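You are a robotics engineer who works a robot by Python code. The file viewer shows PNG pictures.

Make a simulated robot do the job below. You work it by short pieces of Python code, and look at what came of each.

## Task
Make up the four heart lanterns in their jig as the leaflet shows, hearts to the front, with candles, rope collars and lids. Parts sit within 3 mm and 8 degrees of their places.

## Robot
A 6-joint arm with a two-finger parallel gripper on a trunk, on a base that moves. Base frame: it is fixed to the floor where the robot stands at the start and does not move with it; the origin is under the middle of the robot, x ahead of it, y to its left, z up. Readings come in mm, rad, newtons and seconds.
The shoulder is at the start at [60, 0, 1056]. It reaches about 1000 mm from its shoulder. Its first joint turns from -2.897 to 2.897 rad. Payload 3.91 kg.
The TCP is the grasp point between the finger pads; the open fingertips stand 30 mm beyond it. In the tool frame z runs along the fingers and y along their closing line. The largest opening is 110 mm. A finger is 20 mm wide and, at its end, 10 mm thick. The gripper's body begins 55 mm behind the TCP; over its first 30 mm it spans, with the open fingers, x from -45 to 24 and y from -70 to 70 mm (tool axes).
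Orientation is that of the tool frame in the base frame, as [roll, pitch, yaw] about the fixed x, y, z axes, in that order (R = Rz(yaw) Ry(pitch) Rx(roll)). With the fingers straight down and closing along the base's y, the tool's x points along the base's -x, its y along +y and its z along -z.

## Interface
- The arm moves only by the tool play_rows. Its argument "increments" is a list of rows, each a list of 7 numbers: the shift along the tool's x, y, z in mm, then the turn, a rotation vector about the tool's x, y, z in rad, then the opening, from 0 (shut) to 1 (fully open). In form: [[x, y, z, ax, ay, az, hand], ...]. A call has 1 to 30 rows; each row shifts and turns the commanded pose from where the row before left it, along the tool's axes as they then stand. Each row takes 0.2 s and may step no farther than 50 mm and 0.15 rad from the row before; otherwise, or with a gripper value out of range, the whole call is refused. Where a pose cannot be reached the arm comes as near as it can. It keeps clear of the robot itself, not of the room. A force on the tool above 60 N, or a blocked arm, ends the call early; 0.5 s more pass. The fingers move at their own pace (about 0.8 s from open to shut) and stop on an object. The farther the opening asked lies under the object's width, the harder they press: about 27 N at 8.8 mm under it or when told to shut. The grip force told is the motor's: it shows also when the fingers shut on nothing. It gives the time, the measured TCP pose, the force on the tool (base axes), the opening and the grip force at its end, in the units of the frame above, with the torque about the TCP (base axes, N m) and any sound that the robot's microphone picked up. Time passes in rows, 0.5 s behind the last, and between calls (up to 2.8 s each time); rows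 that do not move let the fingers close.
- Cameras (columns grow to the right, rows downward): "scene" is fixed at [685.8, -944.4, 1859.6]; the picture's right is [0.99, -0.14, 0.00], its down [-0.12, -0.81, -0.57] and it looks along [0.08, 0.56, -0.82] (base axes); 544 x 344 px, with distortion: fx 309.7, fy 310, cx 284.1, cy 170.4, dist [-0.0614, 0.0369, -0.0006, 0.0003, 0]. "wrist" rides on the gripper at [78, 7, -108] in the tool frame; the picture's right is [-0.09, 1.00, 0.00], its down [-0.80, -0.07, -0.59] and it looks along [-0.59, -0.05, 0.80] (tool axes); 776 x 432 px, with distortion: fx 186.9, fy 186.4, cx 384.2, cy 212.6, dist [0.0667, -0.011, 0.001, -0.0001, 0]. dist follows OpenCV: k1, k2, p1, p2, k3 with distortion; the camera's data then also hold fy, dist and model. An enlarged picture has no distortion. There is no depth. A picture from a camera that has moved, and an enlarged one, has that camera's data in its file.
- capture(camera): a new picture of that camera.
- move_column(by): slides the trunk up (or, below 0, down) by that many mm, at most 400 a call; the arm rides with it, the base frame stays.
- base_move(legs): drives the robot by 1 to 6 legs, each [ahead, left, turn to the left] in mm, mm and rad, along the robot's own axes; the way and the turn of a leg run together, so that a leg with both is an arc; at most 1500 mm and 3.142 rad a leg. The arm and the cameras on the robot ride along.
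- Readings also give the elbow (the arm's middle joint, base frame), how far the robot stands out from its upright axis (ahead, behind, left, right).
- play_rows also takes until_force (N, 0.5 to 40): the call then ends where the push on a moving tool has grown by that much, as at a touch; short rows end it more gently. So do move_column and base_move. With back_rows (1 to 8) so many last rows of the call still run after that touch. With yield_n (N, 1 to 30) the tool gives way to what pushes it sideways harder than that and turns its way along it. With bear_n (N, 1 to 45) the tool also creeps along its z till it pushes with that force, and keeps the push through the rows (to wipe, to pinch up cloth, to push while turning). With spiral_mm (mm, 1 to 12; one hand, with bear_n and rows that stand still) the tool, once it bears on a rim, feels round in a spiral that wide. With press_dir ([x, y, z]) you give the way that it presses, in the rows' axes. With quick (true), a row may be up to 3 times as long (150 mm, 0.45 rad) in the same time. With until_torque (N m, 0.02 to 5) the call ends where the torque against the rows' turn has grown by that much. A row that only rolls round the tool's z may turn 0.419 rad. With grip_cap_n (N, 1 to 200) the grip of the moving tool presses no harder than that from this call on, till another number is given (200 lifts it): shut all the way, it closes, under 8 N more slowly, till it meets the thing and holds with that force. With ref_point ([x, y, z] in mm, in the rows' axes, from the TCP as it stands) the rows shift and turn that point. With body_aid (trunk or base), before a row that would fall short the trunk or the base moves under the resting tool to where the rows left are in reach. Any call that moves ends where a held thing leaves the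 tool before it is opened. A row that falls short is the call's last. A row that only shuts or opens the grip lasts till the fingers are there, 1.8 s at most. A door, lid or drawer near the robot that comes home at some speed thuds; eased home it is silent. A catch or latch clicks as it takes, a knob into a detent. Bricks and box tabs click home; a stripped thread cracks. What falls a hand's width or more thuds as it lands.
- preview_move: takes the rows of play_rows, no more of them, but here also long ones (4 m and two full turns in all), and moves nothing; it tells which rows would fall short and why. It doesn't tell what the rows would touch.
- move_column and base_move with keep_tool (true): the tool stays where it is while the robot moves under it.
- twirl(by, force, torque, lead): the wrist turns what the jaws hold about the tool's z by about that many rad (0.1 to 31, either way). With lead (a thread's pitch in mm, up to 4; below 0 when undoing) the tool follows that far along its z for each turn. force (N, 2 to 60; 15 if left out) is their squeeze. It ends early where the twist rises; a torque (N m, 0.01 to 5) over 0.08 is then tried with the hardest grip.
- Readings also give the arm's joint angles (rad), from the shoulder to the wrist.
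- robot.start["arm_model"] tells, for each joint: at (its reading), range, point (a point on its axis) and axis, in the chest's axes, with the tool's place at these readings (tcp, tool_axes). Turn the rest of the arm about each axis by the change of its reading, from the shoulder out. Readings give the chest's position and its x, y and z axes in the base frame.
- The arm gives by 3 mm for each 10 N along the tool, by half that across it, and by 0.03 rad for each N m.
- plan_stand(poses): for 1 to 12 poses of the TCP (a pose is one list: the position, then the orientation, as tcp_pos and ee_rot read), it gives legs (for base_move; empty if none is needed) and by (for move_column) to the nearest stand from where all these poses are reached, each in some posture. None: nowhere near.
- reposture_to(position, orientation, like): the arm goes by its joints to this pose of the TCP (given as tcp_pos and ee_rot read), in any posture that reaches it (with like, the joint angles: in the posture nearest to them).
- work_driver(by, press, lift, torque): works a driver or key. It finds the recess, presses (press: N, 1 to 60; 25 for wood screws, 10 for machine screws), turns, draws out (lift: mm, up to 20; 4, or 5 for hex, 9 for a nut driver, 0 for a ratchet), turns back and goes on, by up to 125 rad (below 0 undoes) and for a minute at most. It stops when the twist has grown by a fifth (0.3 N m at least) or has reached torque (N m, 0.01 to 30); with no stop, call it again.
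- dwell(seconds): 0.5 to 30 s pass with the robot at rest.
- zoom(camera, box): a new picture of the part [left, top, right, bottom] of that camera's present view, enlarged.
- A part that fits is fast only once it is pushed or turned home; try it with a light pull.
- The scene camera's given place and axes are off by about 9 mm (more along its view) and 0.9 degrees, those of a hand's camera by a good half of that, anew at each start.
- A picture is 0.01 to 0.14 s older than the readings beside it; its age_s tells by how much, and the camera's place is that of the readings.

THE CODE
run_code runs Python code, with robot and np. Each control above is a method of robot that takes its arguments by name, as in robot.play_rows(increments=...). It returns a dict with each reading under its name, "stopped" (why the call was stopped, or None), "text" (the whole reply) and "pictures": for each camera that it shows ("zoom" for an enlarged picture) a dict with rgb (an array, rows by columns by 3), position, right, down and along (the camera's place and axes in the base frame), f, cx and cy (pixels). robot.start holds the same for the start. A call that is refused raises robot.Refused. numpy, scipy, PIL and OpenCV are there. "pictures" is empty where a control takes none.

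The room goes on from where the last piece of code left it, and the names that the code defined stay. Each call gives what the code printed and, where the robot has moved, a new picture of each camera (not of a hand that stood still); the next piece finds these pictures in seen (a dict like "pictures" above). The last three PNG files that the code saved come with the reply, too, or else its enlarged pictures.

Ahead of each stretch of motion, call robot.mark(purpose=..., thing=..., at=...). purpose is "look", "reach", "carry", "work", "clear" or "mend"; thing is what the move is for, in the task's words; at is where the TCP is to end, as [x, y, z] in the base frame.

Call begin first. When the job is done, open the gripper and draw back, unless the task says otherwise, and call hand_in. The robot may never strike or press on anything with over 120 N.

Request:
begin()

```text
The code runs in /workdir/runs/start0.
t: 0.0
tcp_pos: [220.0, 288.1, 1129.0]
ee_rot: [3.141, 0.001, -3.141]
contact_force: [-0.6, 0.9, -0.6]
ft_torque: [0.0, 0.0, -0.01]
opening: 110.1
gripper_force: 0.1
joint angles: [-1.26, 0.099, 0.0, 1.773, 0.0, 1.269, 1.26]
elbow: [55.9, -5.8, 1488.4]
trunk travel left (down, up): [-471.0, 69.0]
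robot x, y, heading: [2.9, 0.3, -0.001]
stands out: [280.0, 280.0, 357.0, 280.0]
chest position: [-0.5, 1.2, 1056.1]
chest axes: [[1.0, 0.0, 0.0002], [0.0, 1.0, -0.0006], [-0.0002, 0.0006, 1.0]]
at 0 s; pictures: scene, wrist
```

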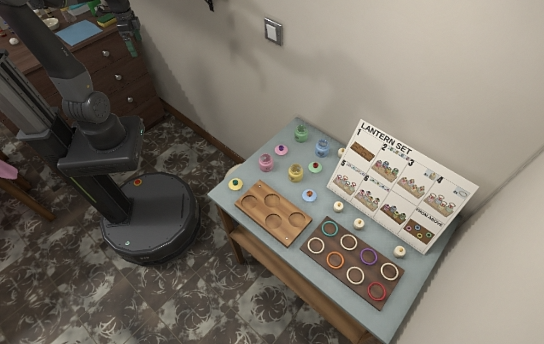

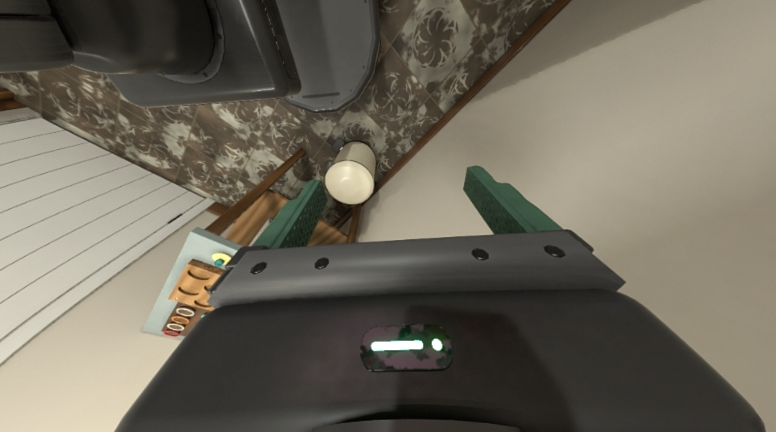

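```python
from PIL import Image
import cv2
print(robot.start.keys())
print(robot.start['arm_model'])
def z(cam,box,name=None):
    r=robot.zoom(camera=cam,box=box)
    p=r['pictures']['zoom']
    if name: Image.fromarray(p['rgb']).save(name)
    return p
p=z('scene',[320,110,490,260],'a.png'); print({k:v for k,v in p.items() if k!='rgb'},p['rgb'].shape)
p=z('scene',[210,110,360,260],'b.png')
p=z('scene',[290,190,430,320],'c.png')
```

```text
dict_keys(['stopped', 'text', 't', 'tcp_pos', 'ee_rot', 'contact_force', 'ft_torque', 'opening', 'gripper_force', 'joint angles', 'elbow', 'trunk travel left (down, up)', 'robot x, y, heading', 'stands out', 'chest position', 'chest axes', 'pictures', 'arm_model'])
{'at': [-1.25978, 0.09983, 0.0, 1.77308, 0.0, 1.26885, 1.25978], 'range': [[-2.86234, 2.86234], [-1.46608, 2.05949], [0.0, 0.0], [0.03491, 2.6529], [-2.86234, 2.86234], [-2.00713, 2.00713], [-3.00197, 3.00197]], 'point': [[60.2, -0.6, -179.9], [60.2, -0.7, 0.1], [64.2, 11.5, 128.5], [58.2, -7.5, 432.9], [87.3, 83.1, 351.0], [220.8, 285.7, 278.3], [220.8, 285.8, 208.3]], 'axis': [[-0.0002, 0.0006, -1.0], [-0.952, 0.306, 0.0004], [0.0, 0.0, 0.0], [-0.952, 0.306, 0.0004], [0.2921, 0.9091, -0.297], [-0.952, 0.306, 0.0003], [-0.0002, 0.0005, -1.0]], 'slides': [False, False, False, False, False, False, False], 'tcp': [220.7, 285.8, 73.3], 'tool_axes': [[-1.0, 0.0, 0.0002], [0.0, 1.0, 0.0005], [-0.0002, 0.0005, -1.0]]}
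{'position': array([ 685.8, -944.4, 1859.6]), 'right': array([ 0.99  , -0.1409,  0.    ]), 'down': array([-0.1159, -0.8145, -0.5685]), 'along': array([ 0.0801,  0.5628, -0.8227]), 'f': 698.7, 'cx': -6.2, 'cy': 138.7, 'age_s': 0.088} (346, 544, 3)
at 0 s; pictures: a.png, b.png, c.png
```

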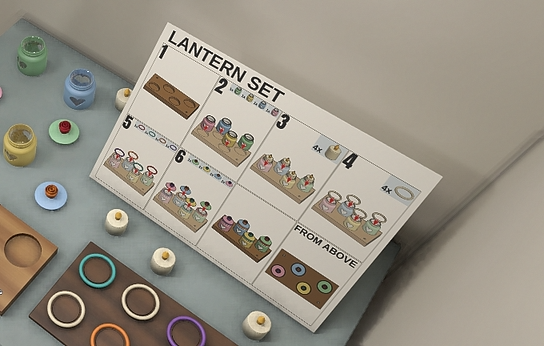

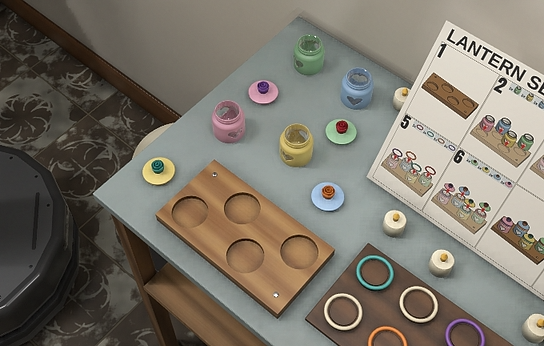

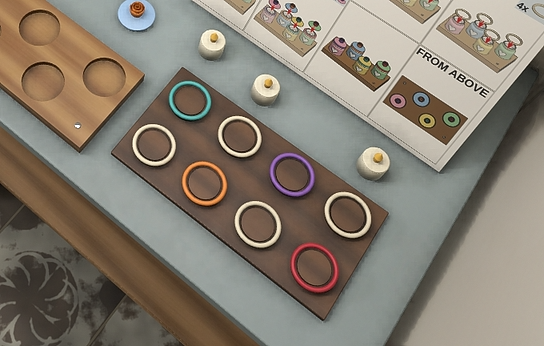

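```python
def zz(cam,box,name,sc=2):
    p=z(cam,box)
    im=Image.fromarray(p['rgb']); im=im.resize((im.width*sc,im.height*sc),Image.LANCZOS); im.save(name)
    return p
p=zz('scene',[340,128,430,185],'a.png'); print(p['f'],p['rgb'].shape)
p=zz('scene',[395,160,485,217],'b.png')
p=zz('scene',[325,155,415,212],'c.png')
```

```text
1837.8 (346, 544, 3)
at 0 s; pictures: a.png, b.png, c.png
```

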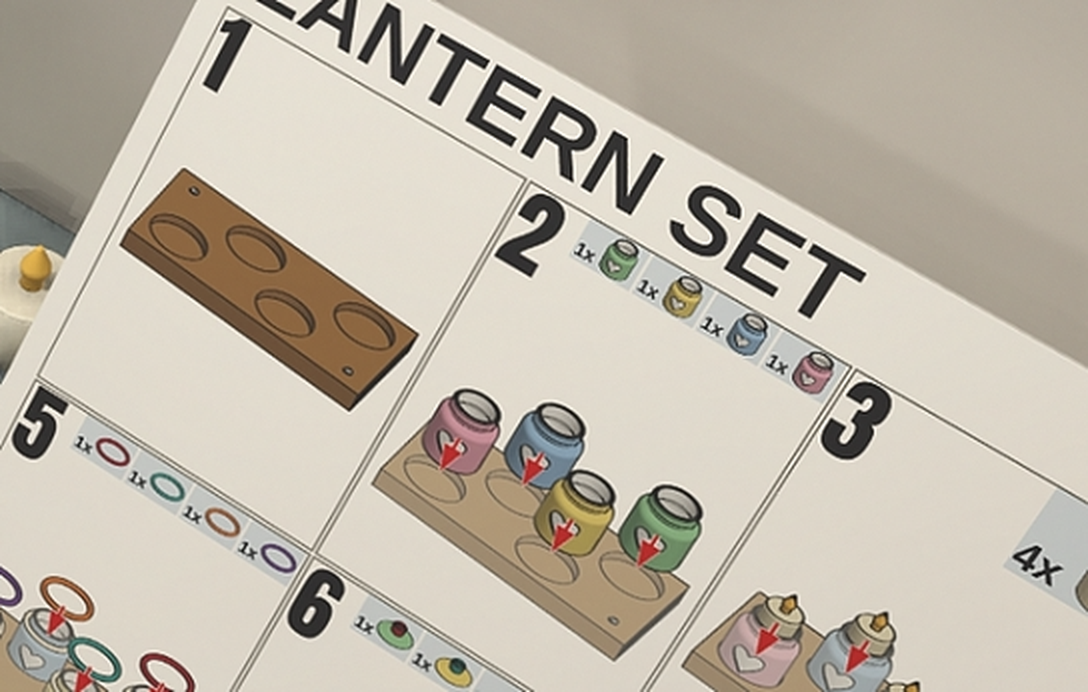

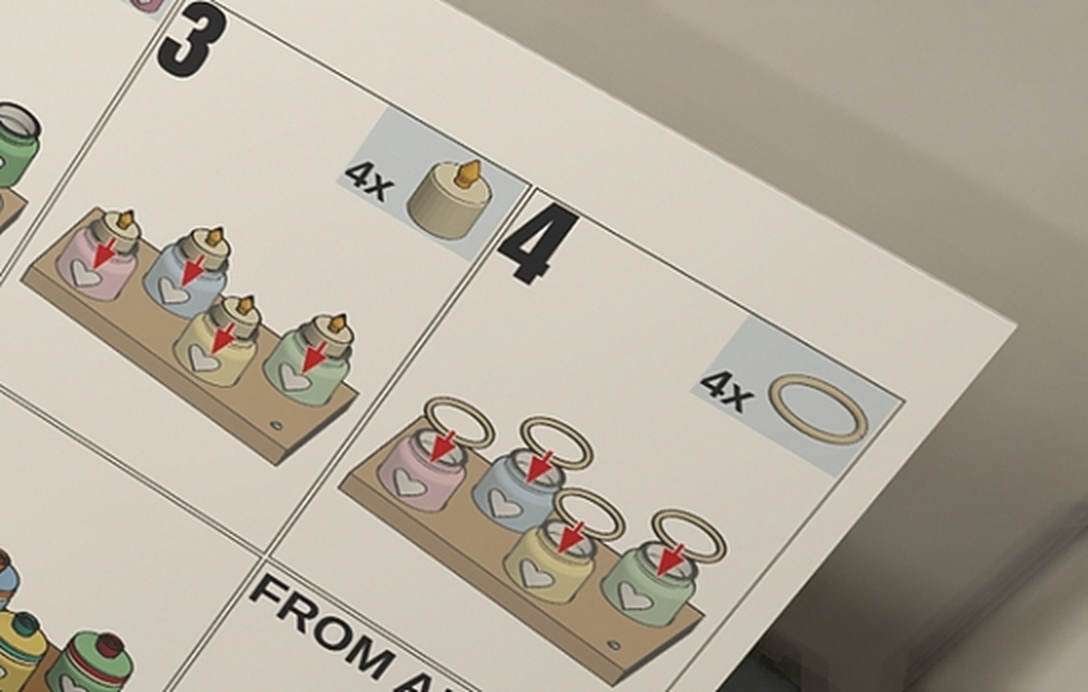

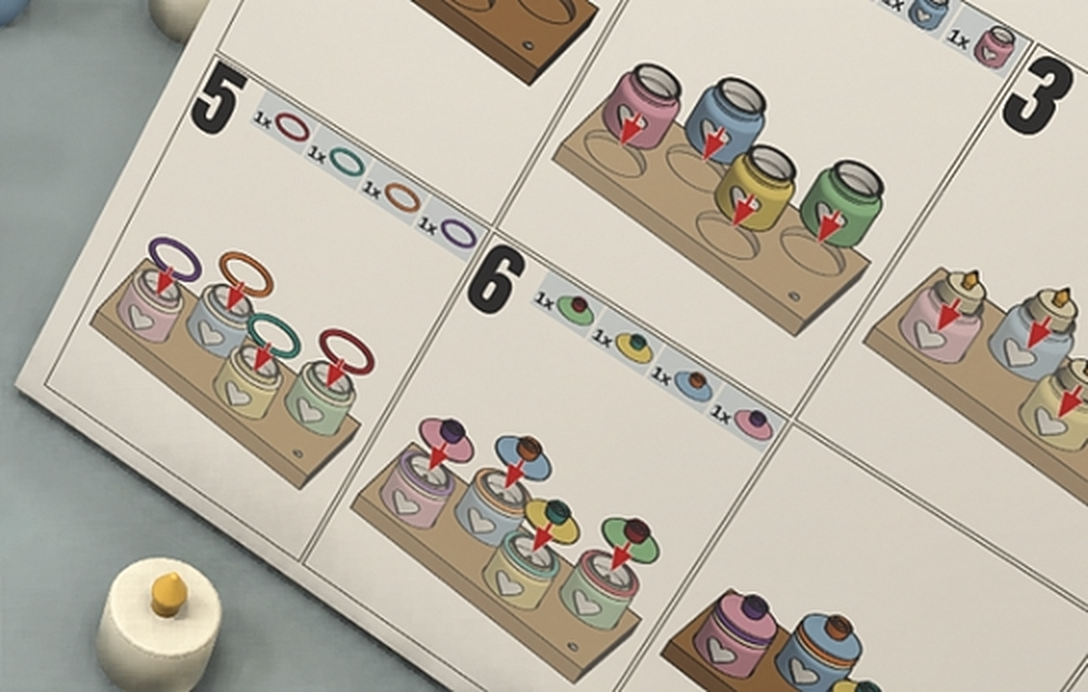

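```python
p=zz('scene',[365,195,455,252],'a.png')
p=zz('scene',[255,118,345,175],'b.png')
p=zz('scene',[225,172,335,242],'c.png')
```

```text
at 0 s; pictures: a.png, b.png, c.png
```

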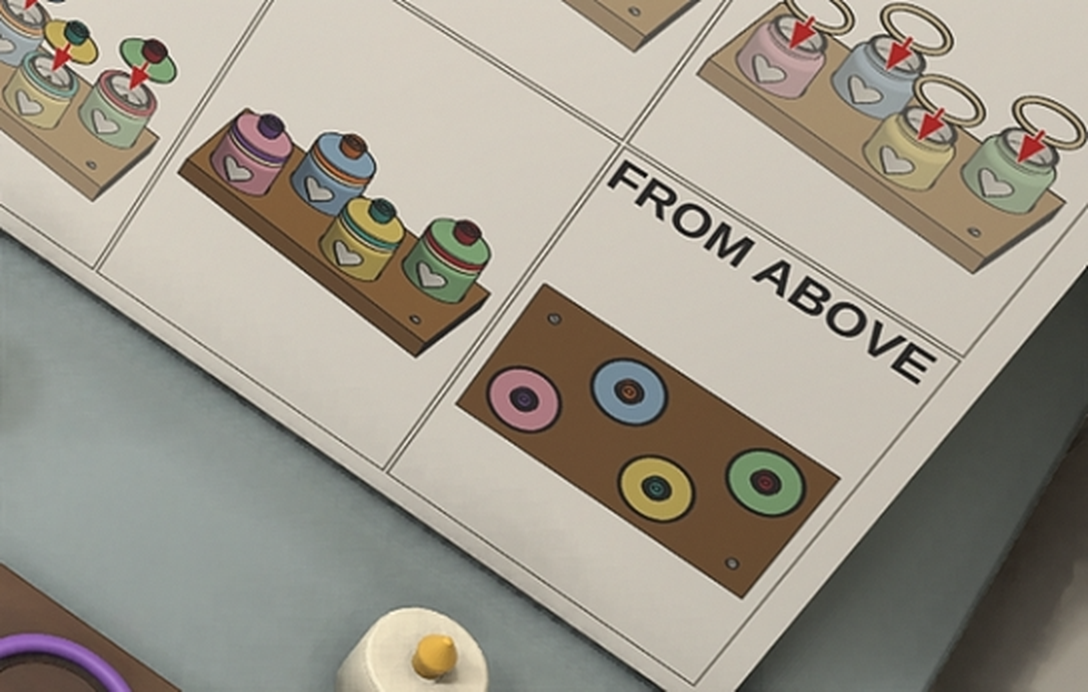

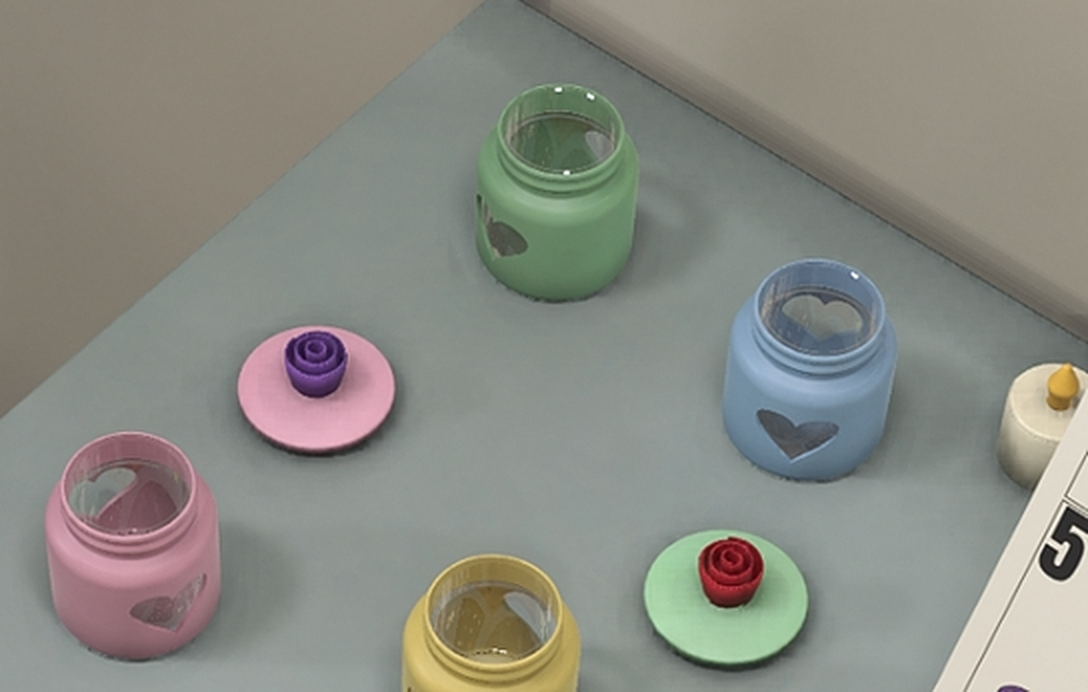

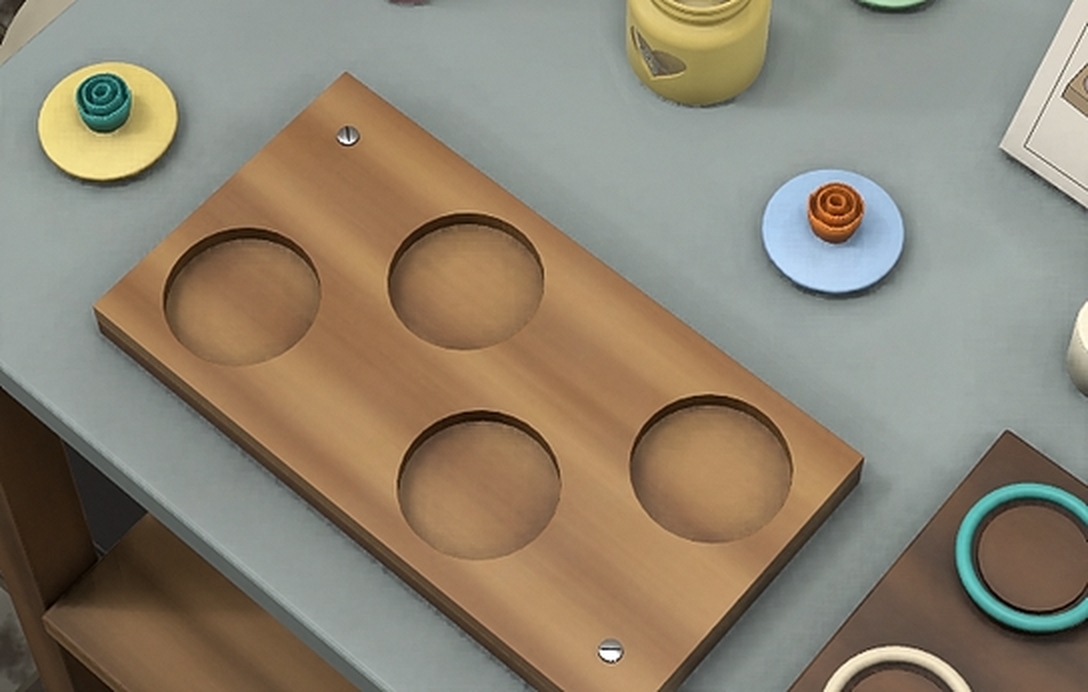

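```python
p=zz('wrist',[120,215,290,345],'a.png'); pw0=p; print({k:v for k,v in p.items() if k!='rgb'},p['rgb'].shape)
print({k:v for k,v in robot.start['pictures']['wrist'].items() if k!='rgb'})
print({k:v for k,v in robot.start['pictures']['scene'].items() if k!='rgb'})
im=Image.fromarray(robot.start['pictures']['scene']['rgb']); im.resize((im.width*3,im.height*3),Image.LANCZOS).save('b.png')
```

```text
{'position': array([ 141.3,  293.5, 1236.6]), 'right': array([ 0.0873,  0.9962, -0.0013]), 'down': array([ 0.8011, -0.0694,  0.5943]), 'along': array([ 0.592 , -0.0529, -0.8042]), 'f': 650.7, 'cx': 970.1, 'cy': -6.9, 'age_s': 0.102} (436, 776, 3)
{'position': array([ 141.3,  293.5, 1236.6]), 'right': array([ 0.0873,  0.9962, -0.0013]), 'down': array([ 0.8011, -0.0694,  0.5943]), 'along': array([ 0.592 , -0.0529, -0.8042]), 'f': 186.9, 'cx': 384.2, 'cy': 212.6, 'fy': 186.4, 'dist': array([ 0.0667, -0.011 ,  0.001 , -0.0001,  0.    ]), 'model': 'radial', 'age_s': 0.102}
{'position': array([ 685.8, -944.4, 1859.6]), 'right': array([ 0.99  , -0.1409,  0.    ]), 'down': array([-0.1159, -0.8145, -0.5685]), 'along': array([ 0.0801,  0.5628, -0.8227]), 'f': 309.7, 'cx': 284.1, 'cy': 170.4, 'fy': 310.0, 'dist': array([-0.0614,  0.0369, -0.0006,  0.0003,  0.    ]), 'model': 'radial', 'age_s': 0.088}
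at 0 s; pictures: a.png, b.png
```

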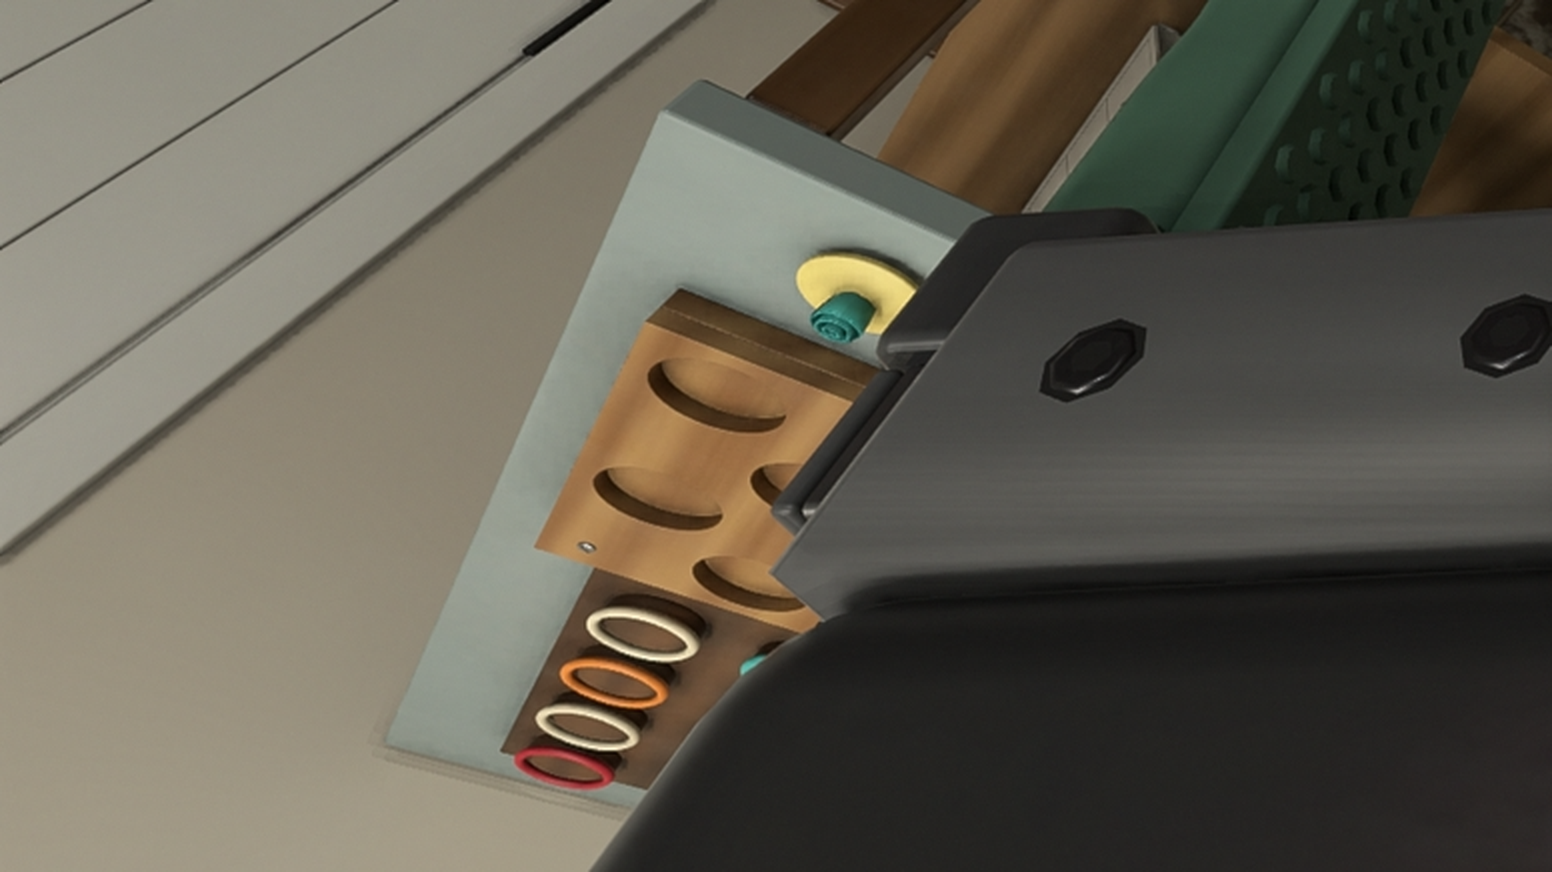

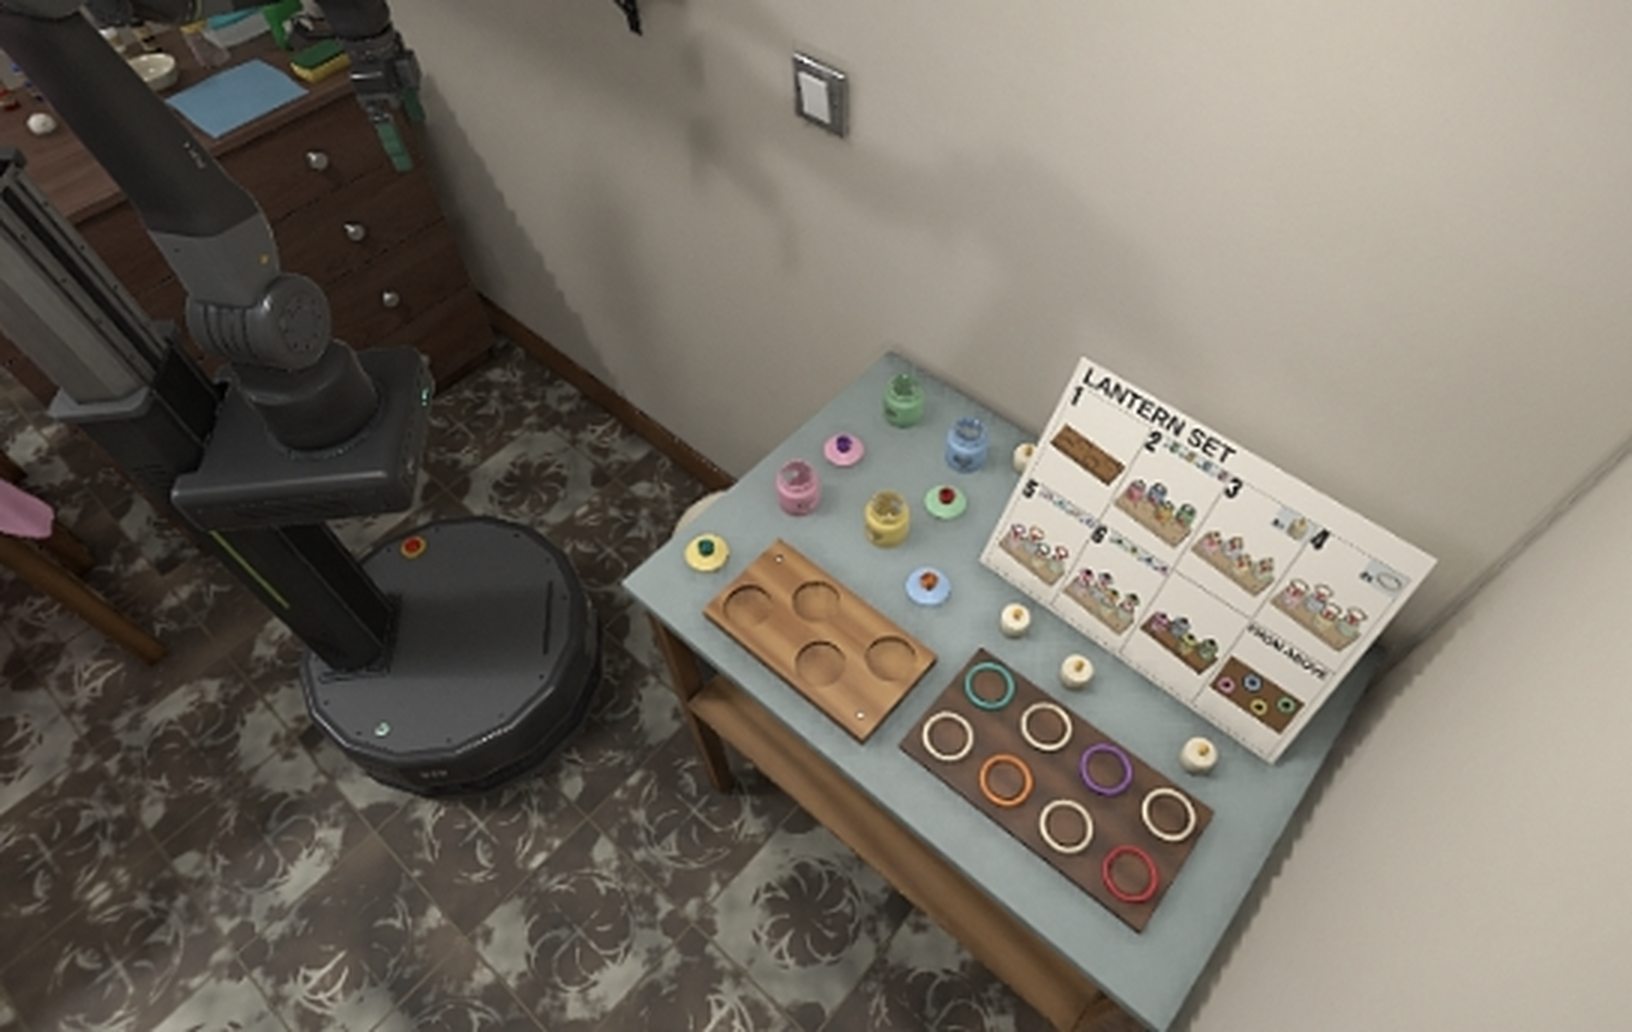

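```python
from scipy.spatial.transform import Rotation as Rot
from scipy.optimize import least_squares
np.set_printoptions(precision=1,suppress=True,linewidth=160)
def ray(p,u,v):
    fx=p['f']; fy=p.get('fy',fx)
    if 'dist' in p and p['dist'] is not None:
        K=np.array([[fx,0,p['cx']],[0,fy,p['cy']],[0,0,1.]])
        x,y=cv2.undistortPointsIter(np.array([[[u,v]]],float),K,np.array(p['dist'],float),None,None,(cv2.TERM_CRITERIA_COUNT|cv2.TERM_CRITERIA_EPS,100,1e-9))[0,0]
    else:
        x=(u-p['cx'])/fx; y=(v-p['cy'])/fy
    d=x*np.array(p['right'])+y*np.array(p['down'])+np.array(p['along'])
    return np.array(p['position'],float),d/np.linalg.norm(d)
def onz(p,u,v,zz_):
    o,d=ray(p,u,v); return o+d*(zz_-o[2])/d[2]
def tri(rays):
    A=np.zeros((3,3));b=np.zeros(3)
    for o,d in rays:
        M=np.eye(3)-np.outer(d,d);A+=M;b+=M@o
    X=np.linalg.solve(A,b)
    return X,[np.linalg.norm(np.cross(X-o,d)) for o,d in rays]
def proj(p,X):
    X=np.atleast_2d(np.array(X,float))-np.array(p['position'])
    x=X@p['right']/(X@p['along']); y=X@p['down']/(X@p['along'])
    if 'dist' in p and p['dist'] is not None:
        k1,k2,p1,p2,k3=p['dist']; r2=x*x+y*y; c=1+k1*r2+k2*r2*r2+k3*r2**3
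        x,y=x*c+2*p1*x*y+p2*(r2+2*x*x), y*c+p1*(r2+2*y*y)+2*p2*x*y
    return np.stack([x*p['f']+p['cx'],y*p.get('fy',p['f'])+p['cy']],-1)
S0=robot.start['pictures']['scene']; W0=robot.start['pictures']['wrist']
def up(u,sc): return (u+0.5)/sc-0.5
pairs={'tcorner':((624,582),(663,112)),'jigFL':((704,611),(647,322)),'jigFR':((864,738),(536,547)),'screw':((860,715),(587,547)),'cream':((947,736),(643,634)),'orange':((1005,780),(614,683)),'red':((1129,874),(565,768)),'rose':((706,546),(835,325))}
for k,(a,b) in pairs.items():
    print(k,*tri([ray(S0,up(a[0],3),up(a[1],3)),ray(pw0,up(b[0],2),up(b[1],2))]))
```

```text
tcorner [ 474.2 -296.2  812.5] [np.float64(1.1952232530859919), np.float64(1.1952232530861284)]
jigFL [ 580.6 -364.3  833.9] [np.float64(1.5837681213925405), np.float64(1.5837681213926387)]
jigFR [ 755.9 -556.2  835.3] [np.float64(3.1047421346357154), np.float64(3.1047421346356714)]
screw [ 756.4 -527.   835.5] [np.float64(4.363383766583271), np.float64(4.363383766583137)]
cream [ 852.9 -565.3  833.1] [np.float64(5.043419558290388), np.float64(5.043419558290329)]
orange [ 908.3 -625.3  833.1] [np.float64(5.874804664757344), np.float64(5.87480466475743)]
red [1018.5 -744.3  832.2] [np.float64(7.780506742951452), np.float64(7.780506742951464)]
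rose [ 587.5 -270.9  837.5] [np.float64(0.41966901986468585), np.float64(0.41966901986477967)]
at 0 s; pictures: none, as the robot has not moved
```

```python
ZT=814
pts={'tFL':(624,582,0),'tBL':(890,351,0),'tFR':(1163,1030,0),'tBR':(1388,655,0),
'jigFL':(704,611,20),'jigFR':(864,738,20),'jigBL':(781,539,20),'jigBR':(937,660,20),
'h1':(747,605,20),'h2':(816,600,20),'h3':(821,663,20),'h4':(890,658,20),
'pink':(796,475,60),'green':(904,385,60),'blue':(968,430,60),'yellow':(888,505,60),
'lidY':(706,553,6),'lidP':(843,450,6),'lidG':(946,502,6),'lidB':(928,588,6),
'c1':(1029,452,30),'c2':(1015,615,30),'c3':(1077,667,30),'c4':(1200,750,30),
'teal':(989,686,20),'cr1':(947,736,20),'cr2':(1046,726,20),'orange':(1005,780,20),'purple':(1106,769,20),'cr3':(1065,826,20),'cr4':(1169,814,20),'red':(1129,874,20),
'lfBL':(978,561,0),'lfBR':(1271,764,0)}
P={k:onz(S0,up(u,3),up(v,3),ZT+h) for k,(u,v,h) in pts.items()}
e=P['tFR']-P['tFL']; print(np.degrees(np.arctan2(e[1],e[0])),np.linalg.norm(e))
e2=P['tBL']-P['tFL']; print(np.degrees(np.arctan2(e2[1],e2[0])),np.linalg.norm(e2))
e3=P['jigFR']-P['jigFL']; print(np.degrees(np.arctan2(e3[1],e3[0])),np.linalg.norm(e3))
ex=e/np.linalg.norm(e); ey=np.cross([0,0,1],ex)
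for k,v in P.items(): print(k,v,'table coords',np.array([(v-P['tFL'])@ex,(v-P['tFL'])@ey]))
# floor features
for n,(u,v) in {'leg':(722,790),'skirt1':(490,325),'skirt2':(700,490),'chair':(160,655),'chest':(497,345)}.items():
    v_=onz(S0,up(u,3),up(v,3),0); print(n,v_,np.array([(v_-P['tFL'])@ex,(v_-P['tFL'])@ey]))
print('robot',np.array([(-P['tFL'])@ex,(-P['tFL'])@ey]))
```

```text
-48.552731978782106 801.2891778725532
41.26741314533807 547.4808347567129
-47.84294044091111 259.29411993512616
tFL [ 475.6 -296.6  814. ] table coords [0. 0.]
tBL [887.1  64.6 814. ] table coords [  1.7 547.5]
tFR [1006.  -897.2  814. ] table coords [801.3  -0. ]
tBR [1421.8 -539.7  814. ] table coords [808.6 548.3]
jigFL [ 579.3 -365.3  834. ] table coords [120.2  32.2]
jigFR [ 753.3 -557.5  834. ] table coords [379.4  35.4]
jigBL [ 685.4 -271.8  834. ] table coords [120.3 173.7]
jigBR [ 855.4 -472.4  834. ] table coords [383.2 168.3]
h1 [ 633.4 -364.2  834. ] table coords [155.2  73.5]
h2 [ 720.2 -369.2  834. ] table coords [216.4 135.2]
h3 [ 715.8 -456.4  834. ] table coords [278.9  74.2]
h4 [ 799.5 -461.6  834. ] table coords [338.1 133.5]
pink [ 715.  -200.1  874. ] table coords [ 86.2 243.2]
green [884.3 -62.3 874. ] table coords [ 95.  461.4]
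blue [ 957.2 -156.5  874. ] table coords [213.8 453.7]
yellow [ 827.9 -265.3  874. ] table coords [209.8 284.8]
lidY [ 584.9 -270.7  820. ] table coords [53.  99.1]
lidP [ 787.6 -124.5  820. ] table coords [ 77.6 347.8]
lidG [ 915.2 -234.3  820. ] table coords [244.4 370.7]
lidB [ 865.6 -364.2  820. ] table coords [308.9 247.5]
c1 [1041.5 -183.3  844. ] table coords [289.7 499.2]
c2 [ 961.  -430.8  844. ] table coords [421.9 275. ]
c3 [1018.  -510.2  844. ] table coords [519.2 265.2]
c4 [1129.5 -631.4  844. ] table coords [683.9 268.5]
teal [ 910.3 -514.7  834. ] table coords [451.3 181.5]
cr1 [ 848.5 -568.8  834. ] table coords [450.9  99.4]
cr2 [ 965.  -573.5  834. ] table coords [531.6 183.5]
orange [ 903.  -629.2  834. ] table coords [532.3 100.2]
purple [1019.7 -633.7  834. ] table coords [612.9 184.6]
cr3 [ 956.5 -689.3  834. ] table coords [612.7 100.5]
cr4 [1074.4 -693.8  834. ] table coords [694.1 185.9]
red [1011.1 -749.2  834. ] table coords [693.7 101.7]
lfBL [ 939.7 -329.9  814. ] table coords [332.2 325.8]
lfBR [1219.6 -651.1  814. ] table coords [758.2 323. ]
leg [ 506.8 -312.2    0. ] [32.4 13. ]
skirt1 [ -70.8 1117.8   -0. ] [-1421.8   526.6]
skirt2 [500.2 447.4   0. ] [-541.3  510.8]
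chair [-731.9  160.5    0. ] [-1141.9  -602.6]
chest [ -44.1 1033.3    0. ] [-1340.8   490.7]
robot [-537.1 -160.2]
at 0 s; pictures: none, as the robot has not moved
```

```python
import pickle
T0={}
for k,(u,v,h) in pts.items():
    u=u/3;v=v/3
    l=int(np.clip(u-45,0,544-90)); t=int(np.clip(v-28,0,344-57))
    T0[k]=z('scene',[l,t,l+90,t+57])
pickle.dump((S0,W0,pw0,T0),open('t0.pkl','wb'))
def crop(p,X,r,sc=4):
    u,v=proj(p,X)[0]; u=int(round(u));v=int(round(v))
    im=Image.fromarray(p['rgb']).crop((u-r,v-r,u+r,v+r)).resize((2*r*sc,2*r*sc),Image.BICUBIC)
    return im
def montage(ims,n):
    w=max(i.width for i in ims);h=max(i.height for i in ims)
    M=Image.new('RGB',(w*n,h*((len(ims)+n-1)//n)))
    for i,im in enumerate(ims): M.paste(im,((i%n)*w,(i//n)*h))
    return M
montage([crop(T0[k],P[k]-[0,0,30],70,5) for k in ['pink','blue','yellow','green']],2).save('a.png')
montage([crop(T0[k],P[k],55,4) for k in ['c1','c2','c4','lidY','lidB','lidG','teal','cr1','red']],3).save('b.png')
def tw(x,y,z_=0): 
    v=P['tFL']+x*ex+y*ey; v[2]=z_; return v
ims=[]
for p in (S0,W0):
    im=cv2.resize(p['rgb'],None,fx=2,fy=2,interpolation=cv2.INTER_CUBIC)
    for c in [(330,-340),(-100,-420)]:
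        C=np.array([tw(c[0]+280*np.cos(a),c[1]+280*np.sin(a)) for a in np.linspace(0,6.283,50)])
        cv2.polylines(im,[np.round(proj(p,C)*2).astype(np.int32)],True,(255,0,0),1)
    ims.append(Image.fromarray(im))
montage(ims,1).save('c.png')
```

```text
at 0 s; pictures: a.png, b.png, c.png
```

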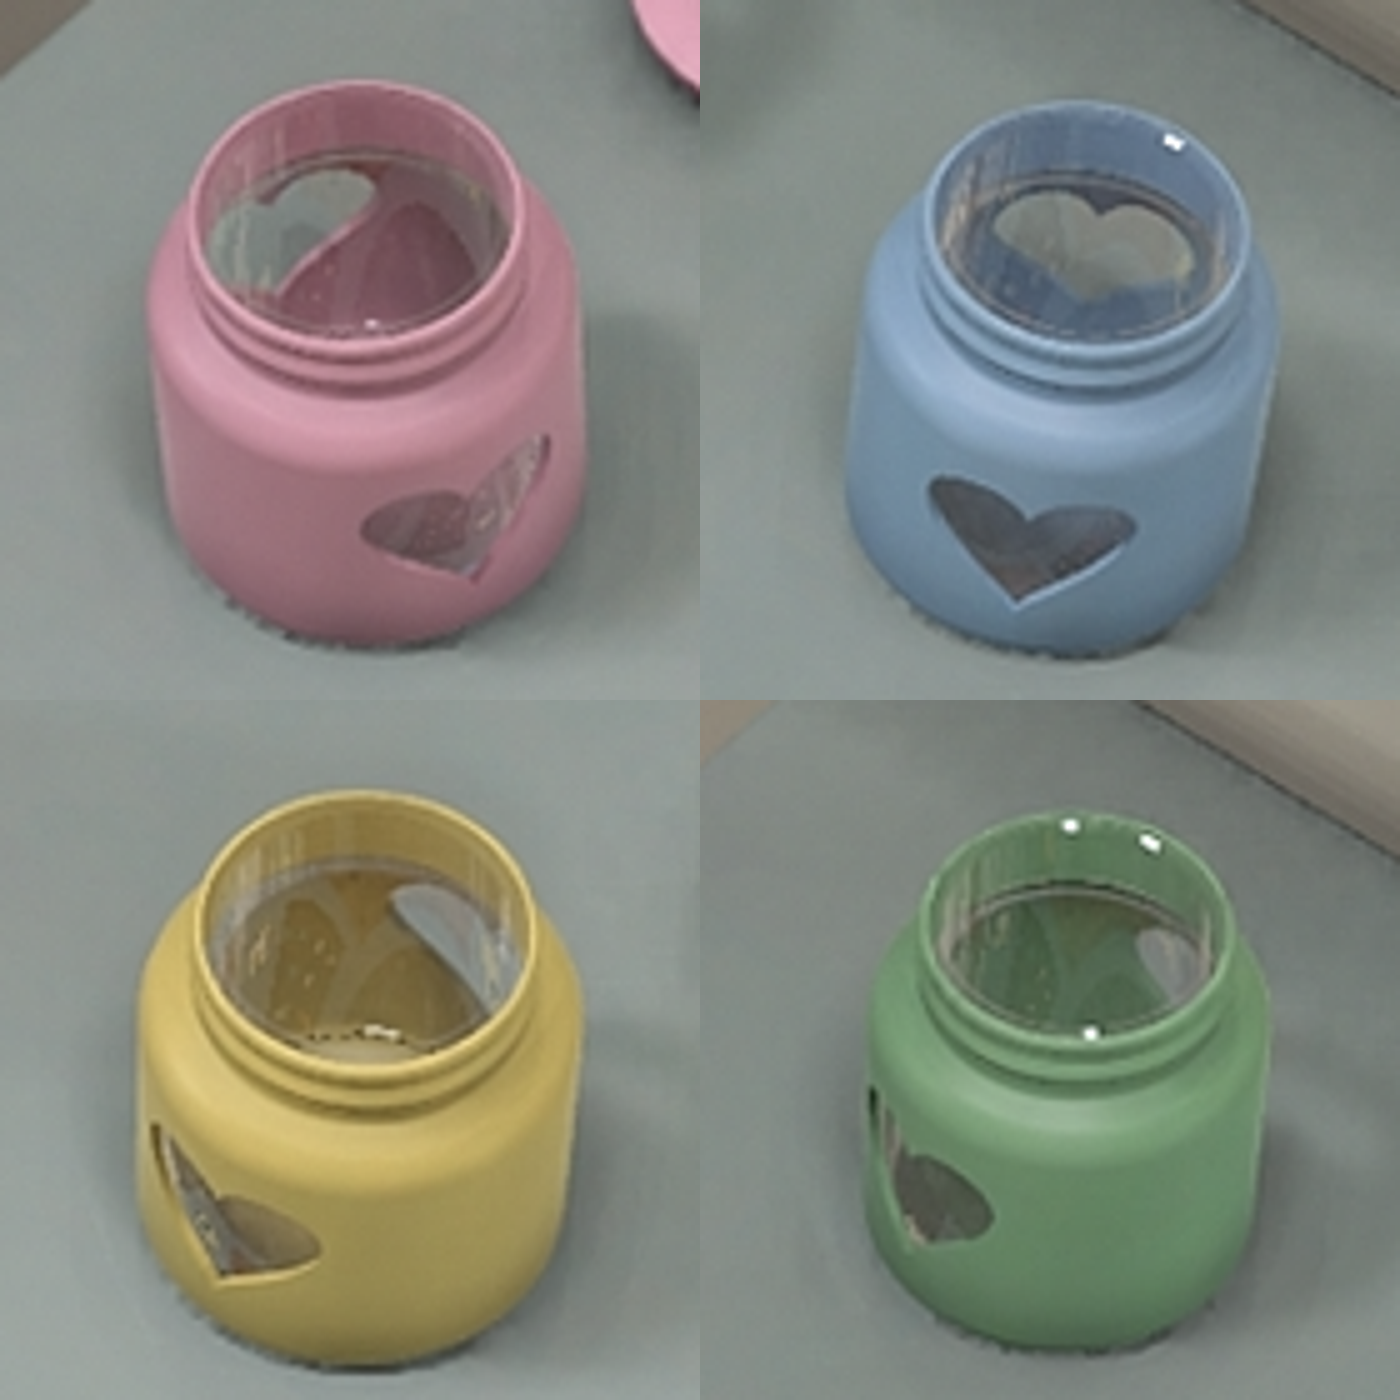

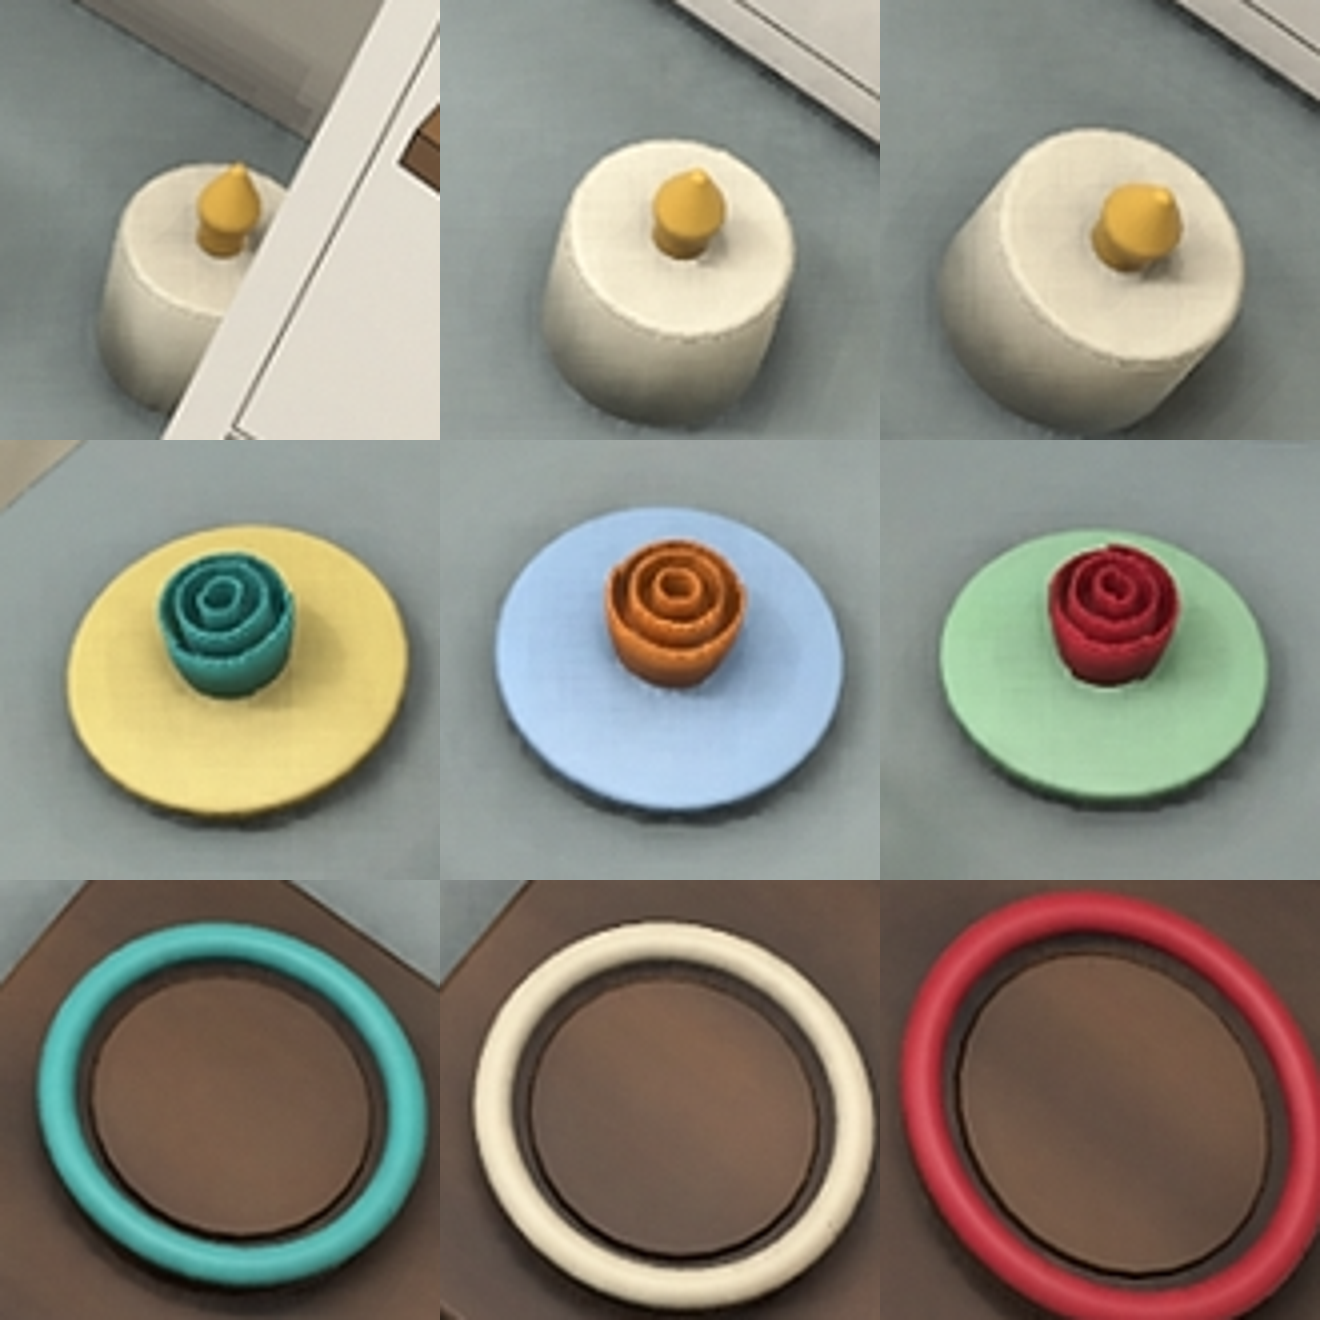

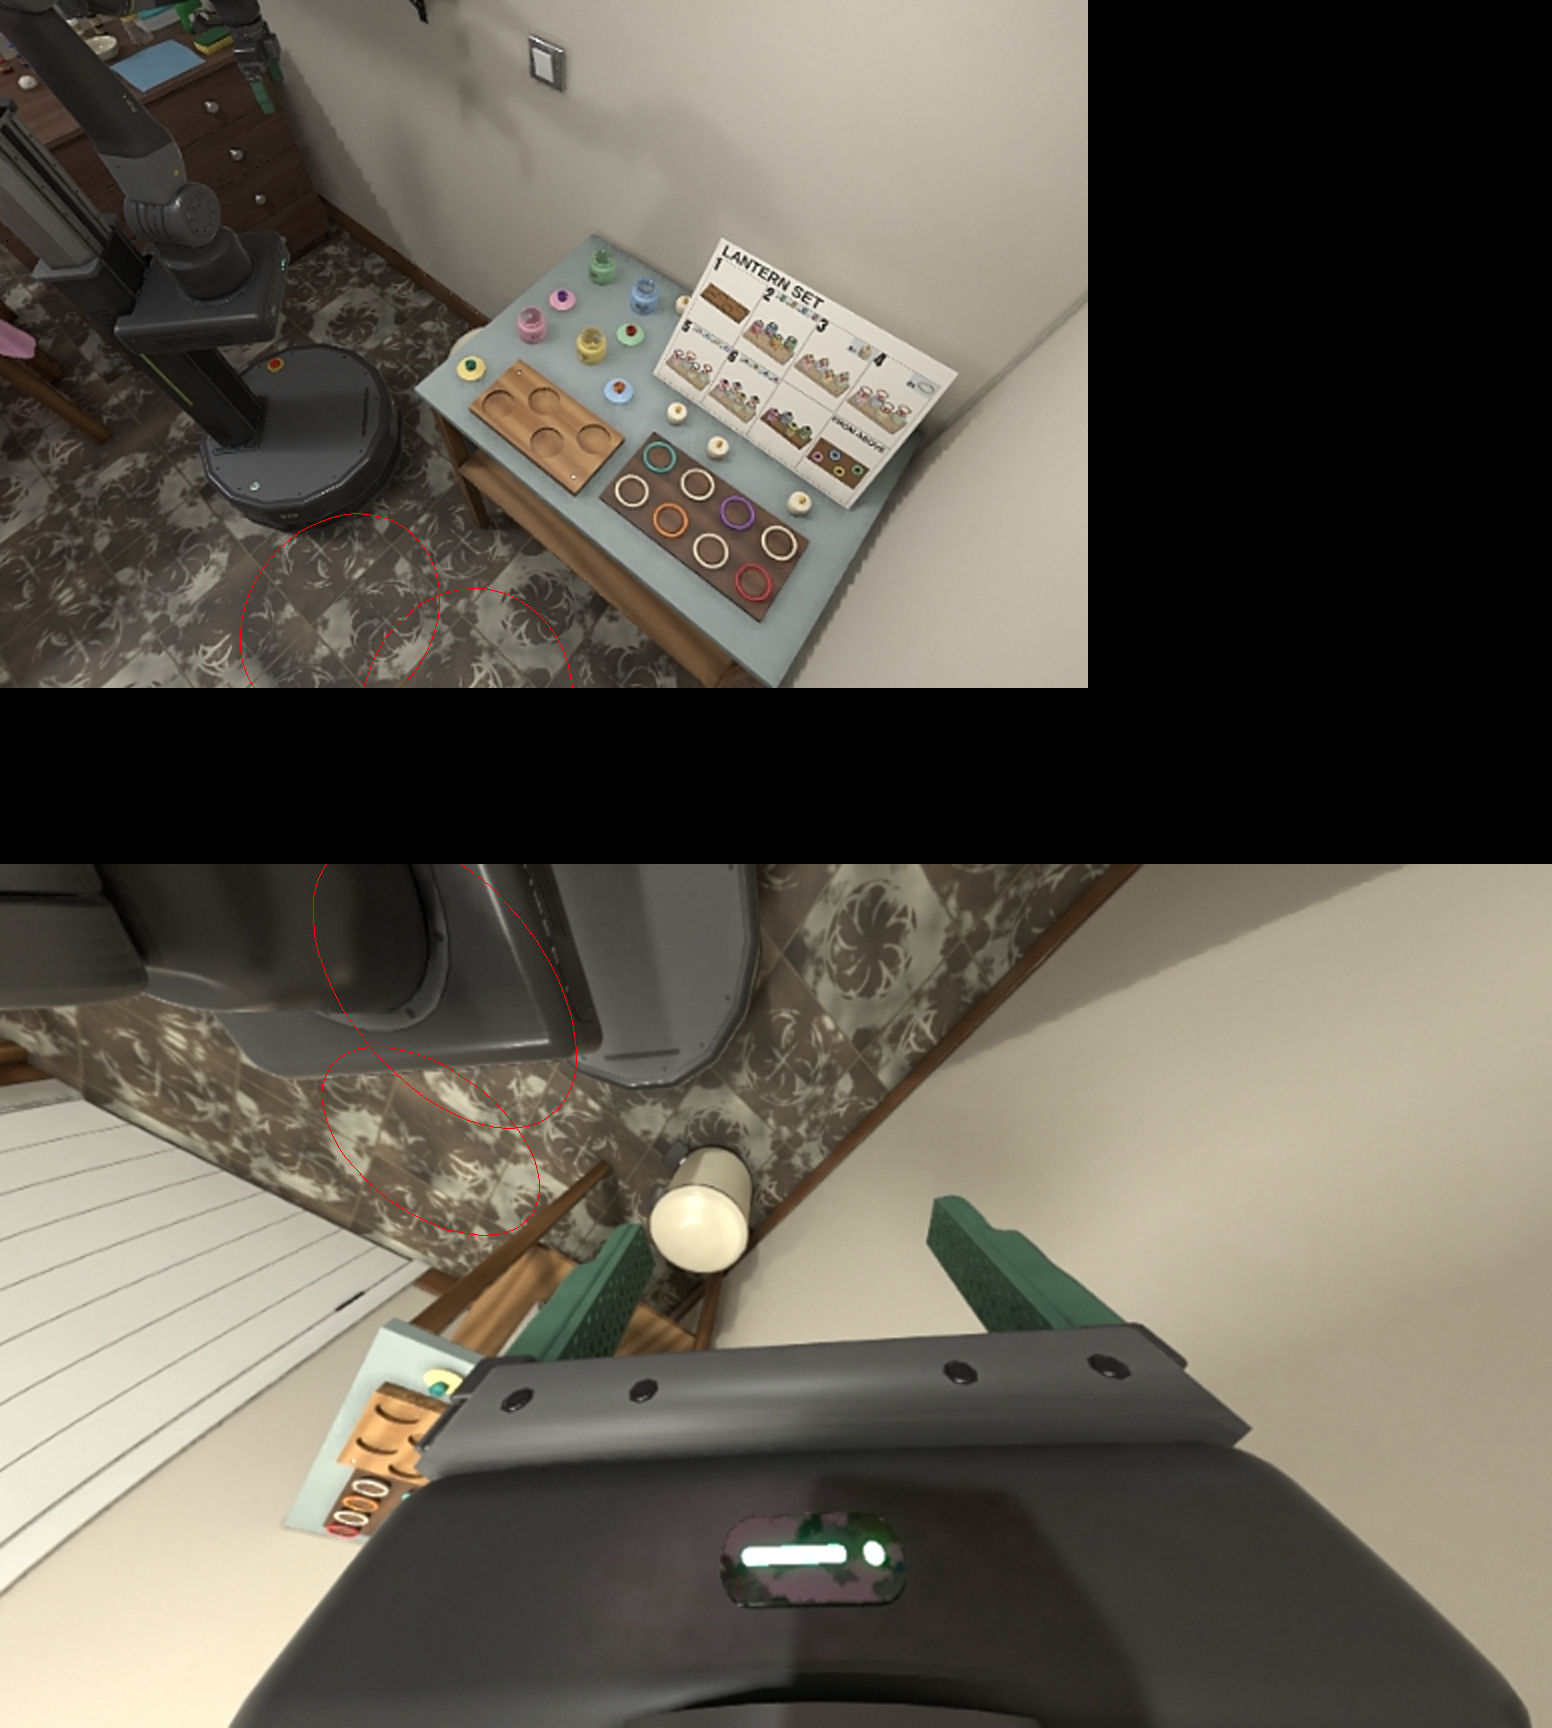

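```python
O0=P['tFL'].copy(); O0[2]=0
def wt(v): 
    v=np.array(v,float); return np.array([(v-O0)@ex,(v-O0)@ey,v[2]])
def onplane(p,u,v,n,X0):
    o,d=ray(p,u,v); return o+d*((np.array(X0)-o)@n)/(d@n)
print('leaflet TL',wt(onplane(S0,up(1082,3),up(358,3),ex,tw(332,0))),'TR',wt(onplane(S0,up(1436,3),up(561,3),ex,tw(758,0))))
print('shelf',wt(onplane(S0,up(690,3),up(705,3),ey,tw(0,15))))
for n,(u,v) in {'plat1':(174,487),'plat2':(402,487),'plat3':(418,350)}.items(): print(n,onz(S0,up(u,3),up(v,3),876))
def leg(p0,h0,p1,h1):
    th=h1-h0; d=np.array(p1[:2])-np.array(p0[:2]); c,s=np.cos(h0),np.sin(h0)
    d=np.array([c*d[0]+s*d[1],-s*d[0]+c*d[1]])
    V=np.array([[np.sin(th),-(1-np.cos(th))],[1-np.cos(th),np.sin(th)]])/th
    a=np.linalg.solve(V,d); return [float(a[0]),float(a[1]),float(th)]
HT=np.arctan2(ey[1],ey[0])
legs=[leg([0,0],0,tw(-60,-385),HT*0.5),leg(tw(-60,-385),HT*0.5,tw(270,-290),HT)]
print(legs,HT,tw(270,-290))
```

```text
leaflet TL [ 332.   486.  1068.9] TR [ 758.   470.9 1081.2]
shelf [ 26.4  15.  423.2]
plat1 [-116.  -102.8  876. ]
plat2 [ 193.5 -147.   876. ]
plat3 [182.4 109.  876. ]
[[54.09358280498922, -527.5267374210123, 0.3616956464634037], [153.64182845289517, -309.21393510375816, 0.3616956464634037]] 0.7233912929268074 [ 436.9 -690.9    0. ]
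at 0 s; pictures: none, as the robot has not moved
```

```python
robot.mark(purpose='reach',thing='lantern jars on the table',at=[float(v) for v in tw(-18,-70,1129)])
r=robot.base_move(legs=legs)
print(r['text'])
```

```text
t: 5.0
tcp_pos: [411.5, -325.9, 1128.9]
ee_rot: [-3.141, -0.001, -2.409]
contact_force: [-1.3, 0.6, 0.0]
ft_torque: [-0.03, 0.02, 0.03]
opening: 110.1
gripper_force: 0.2
joint angles: [-1.26, 0.099, 0.0, 1.773, 0.0, 1.269, 1.26]
elbow: [487.8, -652.2, 1489.8]
trunk travel left (down, up): [-471.0, 69.0]
robot x, y, heading: [439.3, -686.4, 0.73]
stands out: [280.0, 280.0, 358.0, 280.0]
chest position: [439.4, -686.3, 1056.8]
chest axes: [[0.7432, 0.6691, 0.0004], [-0.6691, 0.7432, -0.0011], [-0.0011, 0.0005, 1.0]]
at 5 s; pictures: scene, wrist
```

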